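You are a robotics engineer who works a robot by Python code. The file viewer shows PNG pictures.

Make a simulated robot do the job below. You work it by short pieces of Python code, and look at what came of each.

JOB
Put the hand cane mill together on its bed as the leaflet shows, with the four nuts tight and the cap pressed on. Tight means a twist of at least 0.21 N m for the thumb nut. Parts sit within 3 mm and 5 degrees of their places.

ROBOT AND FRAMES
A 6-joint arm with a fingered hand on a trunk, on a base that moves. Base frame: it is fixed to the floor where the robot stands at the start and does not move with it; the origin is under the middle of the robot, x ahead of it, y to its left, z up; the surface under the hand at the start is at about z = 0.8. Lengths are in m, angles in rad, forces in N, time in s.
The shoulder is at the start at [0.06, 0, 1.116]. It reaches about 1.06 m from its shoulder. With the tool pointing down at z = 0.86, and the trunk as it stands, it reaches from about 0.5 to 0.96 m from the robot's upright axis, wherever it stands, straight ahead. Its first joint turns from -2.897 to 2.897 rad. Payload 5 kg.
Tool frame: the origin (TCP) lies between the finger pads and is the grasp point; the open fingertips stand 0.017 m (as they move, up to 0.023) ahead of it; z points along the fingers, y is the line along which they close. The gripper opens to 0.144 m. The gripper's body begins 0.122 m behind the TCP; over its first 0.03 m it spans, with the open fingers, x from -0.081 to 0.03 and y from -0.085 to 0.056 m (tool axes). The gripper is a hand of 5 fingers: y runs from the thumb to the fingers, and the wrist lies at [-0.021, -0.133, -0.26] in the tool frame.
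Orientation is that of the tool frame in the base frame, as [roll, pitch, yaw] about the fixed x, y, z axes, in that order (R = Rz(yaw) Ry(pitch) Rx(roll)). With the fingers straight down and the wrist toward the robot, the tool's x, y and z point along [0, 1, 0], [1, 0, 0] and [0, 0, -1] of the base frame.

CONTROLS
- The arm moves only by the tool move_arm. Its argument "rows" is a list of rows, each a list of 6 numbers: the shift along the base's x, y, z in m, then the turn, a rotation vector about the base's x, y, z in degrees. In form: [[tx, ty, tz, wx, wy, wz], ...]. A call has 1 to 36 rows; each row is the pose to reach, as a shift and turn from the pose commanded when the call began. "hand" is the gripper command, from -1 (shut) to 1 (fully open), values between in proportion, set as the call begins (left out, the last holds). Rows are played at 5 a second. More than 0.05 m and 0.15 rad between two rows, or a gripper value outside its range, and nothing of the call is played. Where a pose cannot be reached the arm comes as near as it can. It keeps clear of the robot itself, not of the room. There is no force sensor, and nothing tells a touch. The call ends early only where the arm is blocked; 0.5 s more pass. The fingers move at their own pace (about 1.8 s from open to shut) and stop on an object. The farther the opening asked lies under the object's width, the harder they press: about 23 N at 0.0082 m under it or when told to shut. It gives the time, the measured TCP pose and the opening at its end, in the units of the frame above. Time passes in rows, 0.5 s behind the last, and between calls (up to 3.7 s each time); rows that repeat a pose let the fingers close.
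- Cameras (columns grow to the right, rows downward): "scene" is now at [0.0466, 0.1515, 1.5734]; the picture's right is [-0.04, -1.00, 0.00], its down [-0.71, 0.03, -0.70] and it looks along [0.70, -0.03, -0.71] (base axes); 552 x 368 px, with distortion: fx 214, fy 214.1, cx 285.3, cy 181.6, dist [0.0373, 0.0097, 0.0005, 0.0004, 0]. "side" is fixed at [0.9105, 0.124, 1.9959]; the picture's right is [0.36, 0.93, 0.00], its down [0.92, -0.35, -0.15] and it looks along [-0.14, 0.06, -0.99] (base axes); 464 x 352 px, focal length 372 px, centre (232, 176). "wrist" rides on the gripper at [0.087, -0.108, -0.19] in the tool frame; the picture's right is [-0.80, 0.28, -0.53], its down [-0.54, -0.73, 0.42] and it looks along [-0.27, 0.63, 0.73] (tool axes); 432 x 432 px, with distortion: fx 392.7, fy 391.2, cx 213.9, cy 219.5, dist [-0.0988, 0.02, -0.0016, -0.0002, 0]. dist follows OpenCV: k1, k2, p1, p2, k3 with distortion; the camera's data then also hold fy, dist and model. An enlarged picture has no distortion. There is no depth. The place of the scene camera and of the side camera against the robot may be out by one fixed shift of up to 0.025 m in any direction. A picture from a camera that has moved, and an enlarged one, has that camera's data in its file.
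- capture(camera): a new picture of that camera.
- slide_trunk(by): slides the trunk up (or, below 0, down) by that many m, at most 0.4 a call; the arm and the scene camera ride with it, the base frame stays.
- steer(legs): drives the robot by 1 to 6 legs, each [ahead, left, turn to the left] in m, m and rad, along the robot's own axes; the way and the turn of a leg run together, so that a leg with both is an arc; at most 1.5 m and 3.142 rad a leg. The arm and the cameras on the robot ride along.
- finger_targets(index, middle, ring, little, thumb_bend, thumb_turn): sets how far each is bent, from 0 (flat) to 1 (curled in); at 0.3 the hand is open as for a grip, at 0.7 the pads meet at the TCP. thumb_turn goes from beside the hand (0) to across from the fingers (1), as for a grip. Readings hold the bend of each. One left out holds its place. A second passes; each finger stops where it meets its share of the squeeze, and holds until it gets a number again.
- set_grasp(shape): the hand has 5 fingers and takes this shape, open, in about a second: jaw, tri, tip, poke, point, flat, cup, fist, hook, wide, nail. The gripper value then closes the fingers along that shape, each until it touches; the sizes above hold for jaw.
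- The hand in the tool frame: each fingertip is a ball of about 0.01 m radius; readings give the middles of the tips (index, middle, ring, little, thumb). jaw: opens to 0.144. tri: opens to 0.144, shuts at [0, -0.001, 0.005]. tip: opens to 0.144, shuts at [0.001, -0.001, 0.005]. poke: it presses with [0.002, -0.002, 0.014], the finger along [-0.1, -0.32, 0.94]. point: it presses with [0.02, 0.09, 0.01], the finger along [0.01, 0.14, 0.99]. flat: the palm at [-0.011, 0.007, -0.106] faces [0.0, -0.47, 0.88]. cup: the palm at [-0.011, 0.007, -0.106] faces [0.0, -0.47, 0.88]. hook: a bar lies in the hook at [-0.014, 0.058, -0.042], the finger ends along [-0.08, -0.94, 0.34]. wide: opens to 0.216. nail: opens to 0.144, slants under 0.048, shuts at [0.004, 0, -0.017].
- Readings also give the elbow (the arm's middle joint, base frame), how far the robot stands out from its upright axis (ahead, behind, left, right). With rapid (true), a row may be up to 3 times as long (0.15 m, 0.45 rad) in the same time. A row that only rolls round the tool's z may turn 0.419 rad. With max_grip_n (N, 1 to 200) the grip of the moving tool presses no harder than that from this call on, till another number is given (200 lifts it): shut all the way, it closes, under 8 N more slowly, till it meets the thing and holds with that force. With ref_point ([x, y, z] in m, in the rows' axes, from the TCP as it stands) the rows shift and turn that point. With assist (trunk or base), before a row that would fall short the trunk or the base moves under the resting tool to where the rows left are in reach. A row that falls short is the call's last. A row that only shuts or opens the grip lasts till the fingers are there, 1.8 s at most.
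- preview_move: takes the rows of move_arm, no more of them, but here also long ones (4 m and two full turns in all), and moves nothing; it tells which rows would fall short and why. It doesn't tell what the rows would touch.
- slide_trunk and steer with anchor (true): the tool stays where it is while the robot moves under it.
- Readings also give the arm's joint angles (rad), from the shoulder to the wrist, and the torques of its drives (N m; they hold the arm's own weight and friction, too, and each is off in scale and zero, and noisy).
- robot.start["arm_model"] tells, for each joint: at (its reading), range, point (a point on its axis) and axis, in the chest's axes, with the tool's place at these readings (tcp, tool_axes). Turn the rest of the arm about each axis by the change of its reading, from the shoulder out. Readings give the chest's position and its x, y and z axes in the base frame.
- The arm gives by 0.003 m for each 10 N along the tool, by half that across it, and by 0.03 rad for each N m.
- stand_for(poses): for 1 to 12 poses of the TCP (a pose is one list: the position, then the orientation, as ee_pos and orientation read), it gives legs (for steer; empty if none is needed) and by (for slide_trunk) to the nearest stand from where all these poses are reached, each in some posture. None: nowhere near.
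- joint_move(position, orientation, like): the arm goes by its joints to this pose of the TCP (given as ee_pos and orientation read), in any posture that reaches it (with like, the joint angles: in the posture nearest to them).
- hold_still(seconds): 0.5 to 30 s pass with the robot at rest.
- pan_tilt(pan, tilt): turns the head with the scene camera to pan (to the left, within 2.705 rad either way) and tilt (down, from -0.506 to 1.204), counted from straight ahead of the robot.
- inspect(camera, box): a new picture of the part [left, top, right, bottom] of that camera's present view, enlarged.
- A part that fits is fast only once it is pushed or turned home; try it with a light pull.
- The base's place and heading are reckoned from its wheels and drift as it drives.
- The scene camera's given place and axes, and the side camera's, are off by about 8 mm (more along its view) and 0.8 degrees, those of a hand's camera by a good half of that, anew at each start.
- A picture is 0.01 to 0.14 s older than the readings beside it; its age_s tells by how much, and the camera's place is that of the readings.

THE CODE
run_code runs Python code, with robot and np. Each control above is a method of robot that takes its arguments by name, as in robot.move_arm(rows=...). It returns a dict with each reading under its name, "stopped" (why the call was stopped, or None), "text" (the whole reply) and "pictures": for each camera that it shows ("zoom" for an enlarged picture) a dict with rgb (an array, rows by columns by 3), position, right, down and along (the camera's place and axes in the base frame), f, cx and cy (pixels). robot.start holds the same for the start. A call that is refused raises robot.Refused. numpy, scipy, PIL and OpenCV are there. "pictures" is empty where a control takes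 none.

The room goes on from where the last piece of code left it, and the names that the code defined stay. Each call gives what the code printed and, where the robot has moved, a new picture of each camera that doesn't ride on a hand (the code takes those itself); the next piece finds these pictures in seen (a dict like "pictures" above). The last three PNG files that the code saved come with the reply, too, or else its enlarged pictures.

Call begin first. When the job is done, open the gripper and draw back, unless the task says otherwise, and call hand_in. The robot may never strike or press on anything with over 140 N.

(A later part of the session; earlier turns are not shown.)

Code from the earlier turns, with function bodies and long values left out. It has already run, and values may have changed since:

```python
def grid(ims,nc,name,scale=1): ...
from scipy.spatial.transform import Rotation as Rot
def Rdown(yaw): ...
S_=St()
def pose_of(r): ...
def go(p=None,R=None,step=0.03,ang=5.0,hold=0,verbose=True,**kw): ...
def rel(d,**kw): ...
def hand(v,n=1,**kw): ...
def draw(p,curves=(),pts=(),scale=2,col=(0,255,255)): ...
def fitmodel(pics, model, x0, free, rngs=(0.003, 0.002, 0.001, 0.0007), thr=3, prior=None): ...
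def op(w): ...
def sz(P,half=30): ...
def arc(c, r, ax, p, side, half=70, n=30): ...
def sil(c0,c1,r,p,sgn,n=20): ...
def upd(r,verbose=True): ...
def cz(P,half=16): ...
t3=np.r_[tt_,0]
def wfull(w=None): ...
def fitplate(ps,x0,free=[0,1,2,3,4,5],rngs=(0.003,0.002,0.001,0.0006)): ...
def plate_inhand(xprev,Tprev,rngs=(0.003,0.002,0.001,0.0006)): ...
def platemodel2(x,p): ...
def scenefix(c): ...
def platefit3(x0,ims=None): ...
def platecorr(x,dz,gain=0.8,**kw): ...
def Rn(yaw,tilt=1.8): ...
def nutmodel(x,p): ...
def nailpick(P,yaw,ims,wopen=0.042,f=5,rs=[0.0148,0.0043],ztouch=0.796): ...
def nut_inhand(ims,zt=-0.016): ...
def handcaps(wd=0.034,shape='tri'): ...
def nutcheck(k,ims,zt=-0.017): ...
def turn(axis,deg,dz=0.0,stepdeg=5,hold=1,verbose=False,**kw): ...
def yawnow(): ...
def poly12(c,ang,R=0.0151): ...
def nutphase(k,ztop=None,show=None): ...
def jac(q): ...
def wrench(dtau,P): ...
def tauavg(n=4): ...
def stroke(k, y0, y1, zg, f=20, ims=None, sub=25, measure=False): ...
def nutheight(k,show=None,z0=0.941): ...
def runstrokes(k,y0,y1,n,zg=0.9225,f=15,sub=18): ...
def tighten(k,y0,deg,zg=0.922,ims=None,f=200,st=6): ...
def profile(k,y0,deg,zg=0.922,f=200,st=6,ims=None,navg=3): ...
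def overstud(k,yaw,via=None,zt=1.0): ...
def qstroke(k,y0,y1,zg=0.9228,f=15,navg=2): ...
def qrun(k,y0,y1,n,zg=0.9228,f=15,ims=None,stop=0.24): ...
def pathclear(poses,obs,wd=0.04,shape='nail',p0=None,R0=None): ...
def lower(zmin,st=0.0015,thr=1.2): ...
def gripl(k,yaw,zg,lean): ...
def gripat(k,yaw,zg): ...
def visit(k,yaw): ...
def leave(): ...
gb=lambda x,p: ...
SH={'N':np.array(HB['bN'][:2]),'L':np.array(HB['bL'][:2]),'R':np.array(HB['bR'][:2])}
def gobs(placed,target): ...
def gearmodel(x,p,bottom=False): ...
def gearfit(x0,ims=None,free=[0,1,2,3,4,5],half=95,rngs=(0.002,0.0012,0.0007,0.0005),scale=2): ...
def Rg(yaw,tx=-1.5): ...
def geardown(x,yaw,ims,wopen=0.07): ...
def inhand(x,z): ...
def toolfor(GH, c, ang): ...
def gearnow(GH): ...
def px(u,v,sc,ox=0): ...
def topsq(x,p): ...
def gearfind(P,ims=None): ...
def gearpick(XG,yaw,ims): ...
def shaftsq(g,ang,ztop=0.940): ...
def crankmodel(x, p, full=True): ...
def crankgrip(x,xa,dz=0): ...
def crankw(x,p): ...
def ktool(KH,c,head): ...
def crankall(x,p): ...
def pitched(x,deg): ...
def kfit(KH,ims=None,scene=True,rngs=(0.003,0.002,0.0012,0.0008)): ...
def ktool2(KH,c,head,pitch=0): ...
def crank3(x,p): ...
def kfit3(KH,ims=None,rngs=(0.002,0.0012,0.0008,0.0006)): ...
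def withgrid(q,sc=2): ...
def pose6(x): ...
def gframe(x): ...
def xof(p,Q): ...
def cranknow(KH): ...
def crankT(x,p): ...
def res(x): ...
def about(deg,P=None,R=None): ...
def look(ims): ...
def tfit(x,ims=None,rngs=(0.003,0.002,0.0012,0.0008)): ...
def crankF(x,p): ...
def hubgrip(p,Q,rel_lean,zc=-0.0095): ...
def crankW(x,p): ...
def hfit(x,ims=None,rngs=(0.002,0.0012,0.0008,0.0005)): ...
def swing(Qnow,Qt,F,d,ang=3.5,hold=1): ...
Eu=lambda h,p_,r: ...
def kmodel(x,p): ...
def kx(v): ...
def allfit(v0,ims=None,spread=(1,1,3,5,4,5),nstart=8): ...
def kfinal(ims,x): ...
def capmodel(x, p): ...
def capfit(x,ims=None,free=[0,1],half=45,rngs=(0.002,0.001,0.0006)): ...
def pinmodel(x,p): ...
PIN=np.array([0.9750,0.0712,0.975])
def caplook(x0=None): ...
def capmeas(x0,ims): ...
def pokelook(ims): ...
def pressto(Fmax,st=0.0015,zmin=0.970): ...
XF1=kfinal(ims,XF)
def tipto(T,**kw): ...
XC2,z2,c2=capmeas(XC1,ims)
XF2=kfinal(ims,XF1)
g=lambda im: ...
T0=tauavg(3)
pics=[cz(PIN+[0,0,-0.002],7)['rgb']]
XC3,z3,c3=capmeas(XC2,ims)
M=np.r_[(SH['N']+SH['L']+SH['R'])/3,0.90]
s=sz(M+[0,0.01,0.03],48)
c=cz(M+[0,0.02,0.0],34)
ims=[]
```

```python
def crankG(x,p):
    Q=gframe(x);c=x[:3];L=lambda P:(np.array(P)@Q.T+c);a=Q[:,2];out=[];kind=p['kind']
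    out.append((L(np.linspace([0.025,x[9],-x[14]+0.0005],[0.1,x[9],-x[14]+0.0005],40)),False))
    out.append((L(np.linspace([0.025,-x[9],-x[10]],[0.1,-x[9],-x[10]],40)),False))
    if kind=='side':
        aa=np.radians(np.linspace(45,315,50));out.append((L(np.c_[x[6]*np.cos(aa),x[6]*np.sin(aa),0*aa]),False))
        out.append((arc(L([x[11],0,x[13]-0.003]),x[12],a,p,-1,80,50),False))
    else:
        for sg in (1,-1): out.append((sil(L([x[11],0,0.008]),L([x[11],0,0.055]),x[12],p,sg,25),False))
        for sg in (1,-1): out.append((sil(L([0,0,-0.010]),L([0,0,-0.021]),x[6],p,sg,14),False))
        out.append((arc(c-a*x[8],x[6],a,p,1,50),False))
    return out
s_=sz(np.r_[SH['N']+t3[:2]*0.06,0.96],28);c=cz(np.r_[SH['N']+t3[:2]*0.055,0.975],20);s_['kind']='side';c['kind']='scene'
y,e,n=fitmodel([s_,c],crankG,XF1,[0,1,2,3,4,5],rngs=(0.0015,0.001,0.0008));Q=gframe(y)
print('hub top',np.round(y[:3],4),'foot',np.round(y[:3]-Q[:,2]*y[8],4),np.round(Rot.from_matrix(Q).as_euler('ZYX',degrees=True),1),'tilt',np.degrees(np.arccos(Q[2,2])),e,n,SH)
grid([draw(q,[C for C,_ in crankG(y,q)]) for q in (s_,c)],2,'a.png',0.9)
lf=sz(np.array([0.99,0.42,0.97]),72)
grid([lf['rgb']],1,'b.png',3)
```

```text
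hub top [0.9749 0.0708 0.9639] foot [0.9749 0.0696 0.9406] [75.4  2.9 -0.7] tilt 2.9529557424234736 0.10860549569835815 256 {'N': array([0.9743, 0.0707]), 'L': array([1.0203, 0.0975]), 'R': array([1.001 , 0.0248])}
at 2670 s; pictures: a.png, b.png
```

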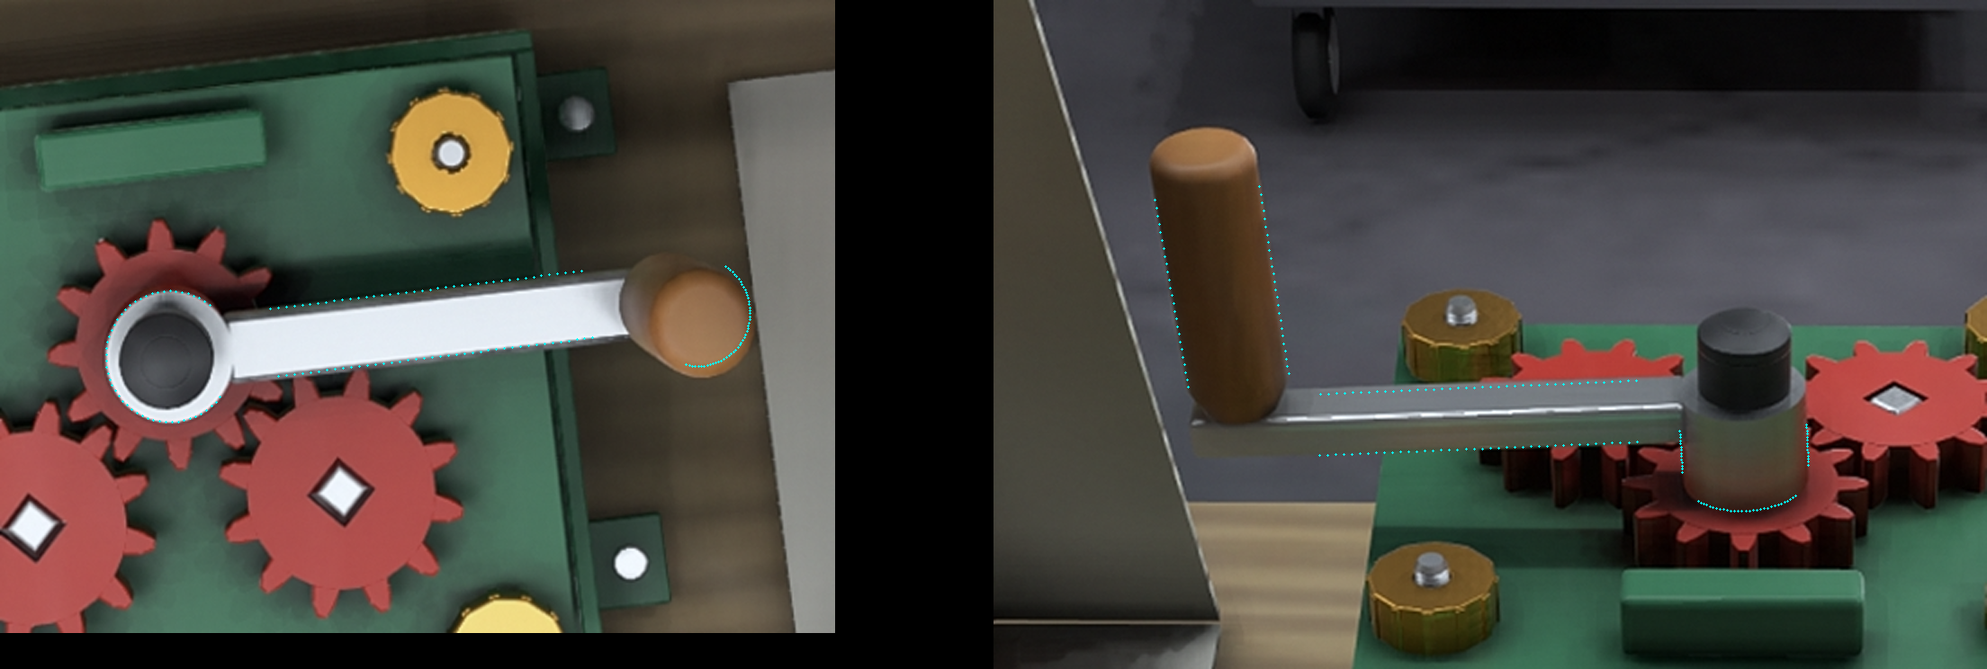

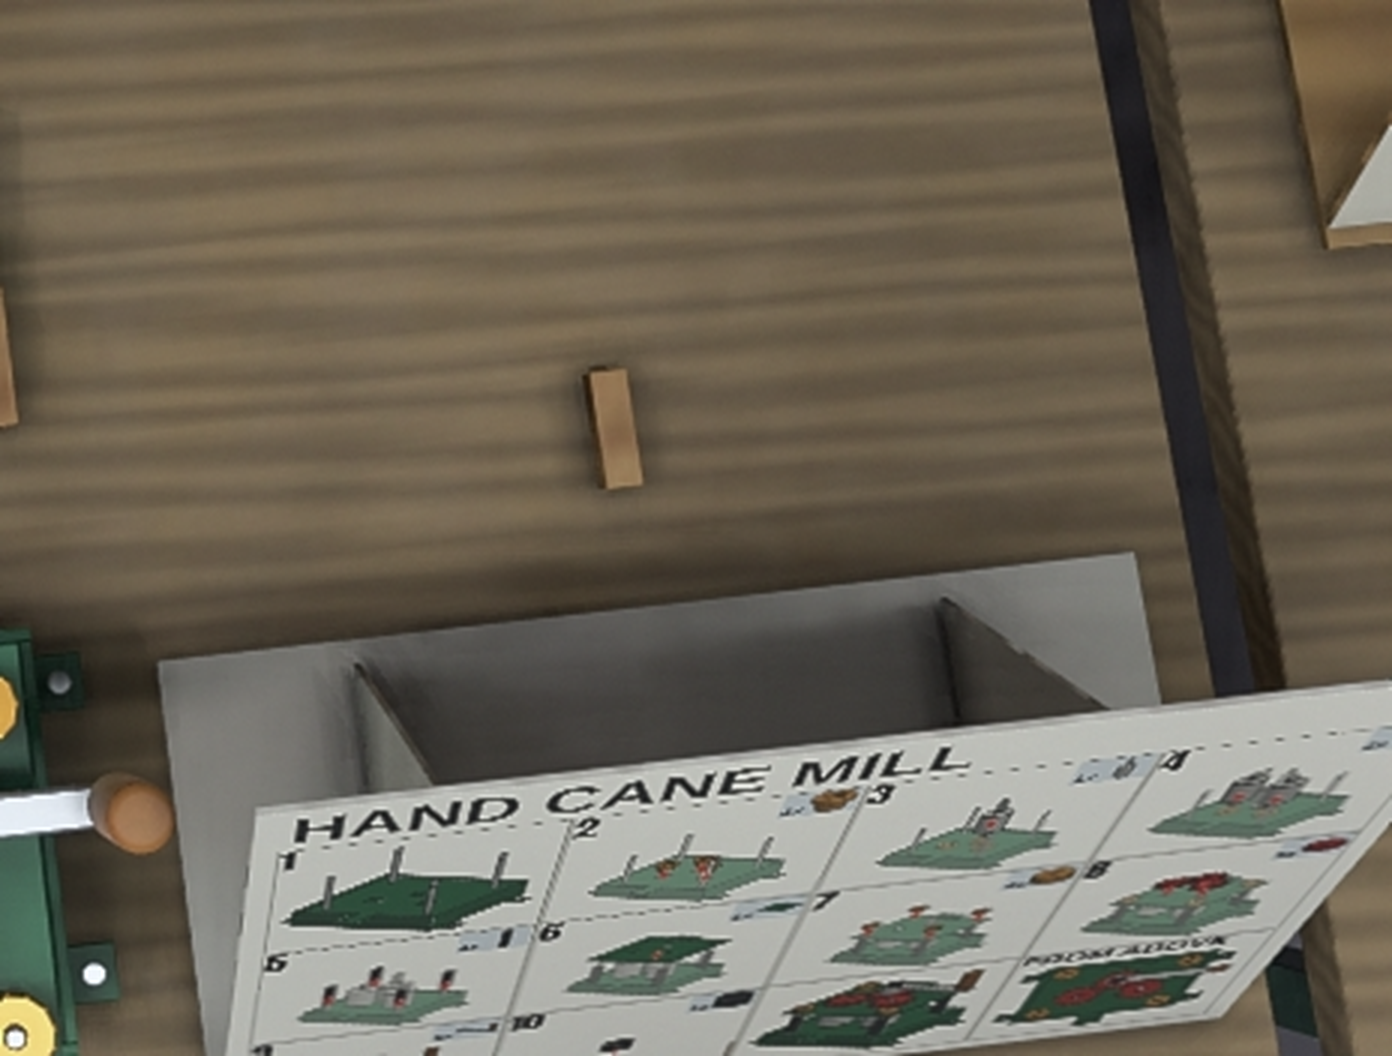

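```python
go([0.78,-0.02,1.10],step=0.02)
hand(1.0,n=8)
upd(robot.hold_still(seconds=2.0))
s=sz(M+[0,0.01,0.03],48);c=cz(M+[0,0.02,0.0],34)
grid([s['rgb'],c['rgb']],2,'a.png',1.6)
```

```text
t=2671.8 pos [ 0.7813 -0.0197  1.0994] err mm [ 1.3  0.3 -0.6] deg [-0.22  0.23  0.21] w 0.0381 stop None
t=2678.4 pos [ 0.7809 -0.0196  1.0994] err mm [ 0.9  0.4 -0.6] deg [-0.22  0.23  0.21] w 0.1334 stop None
t=2680.6 pos [ 0.7809 -0.0196  1.0994] err mm [ 0.9  0.4 -0.6] deg [-0.22  0.23  0.21] w 0.1334 stop None
at 2682 s; pictures: scene, side, a.png
```

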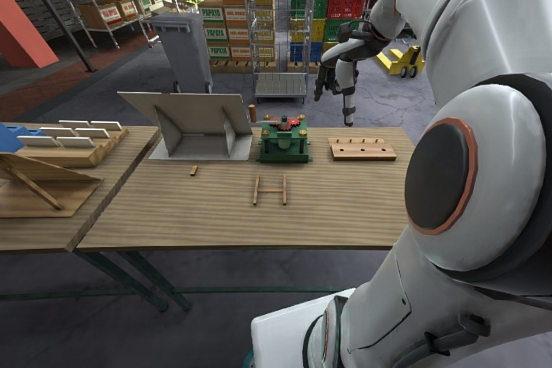

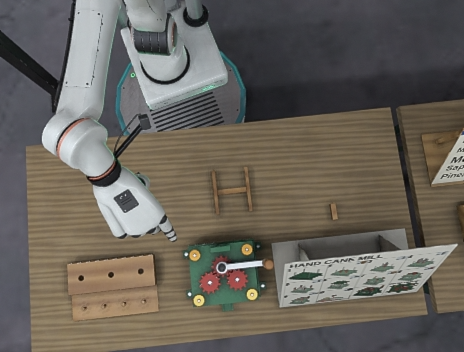

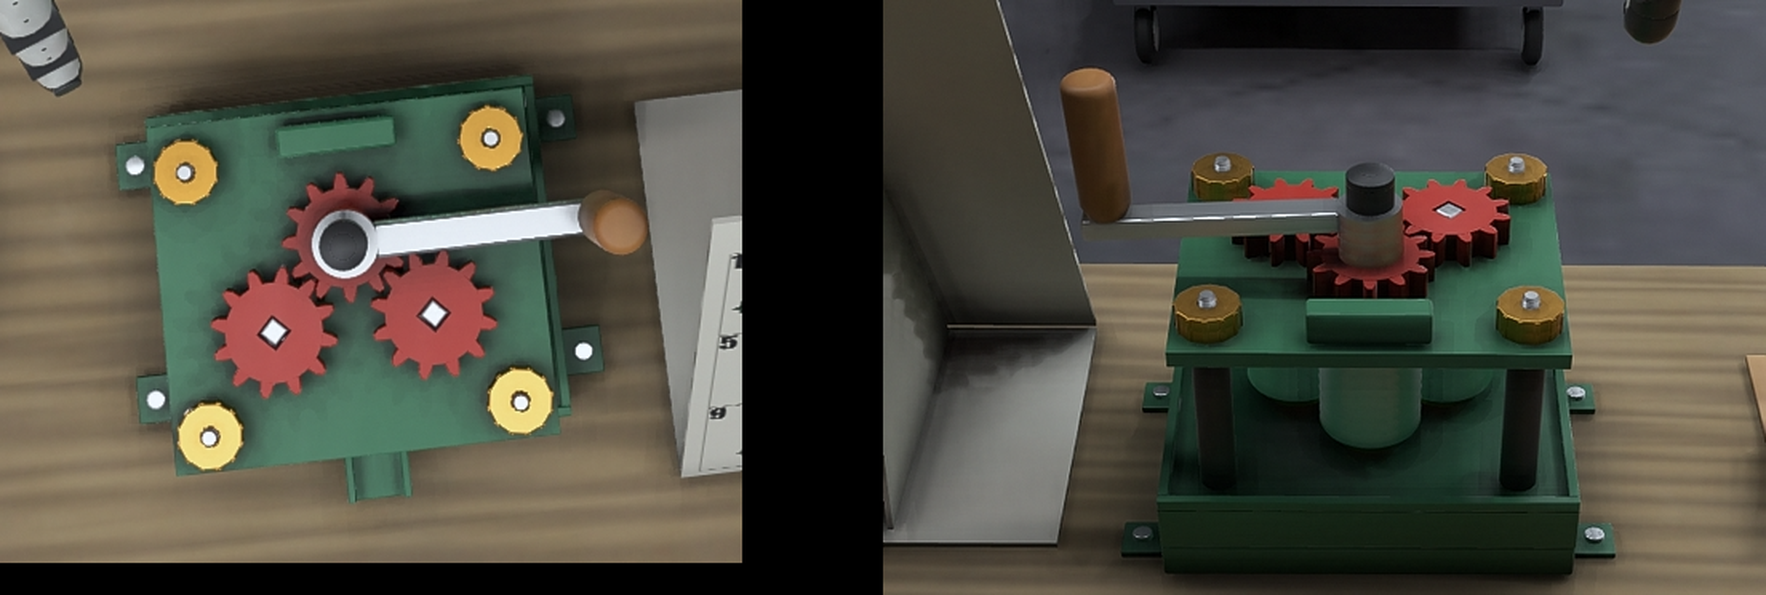

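Request:
hand_in()

```text
Handed in.
```

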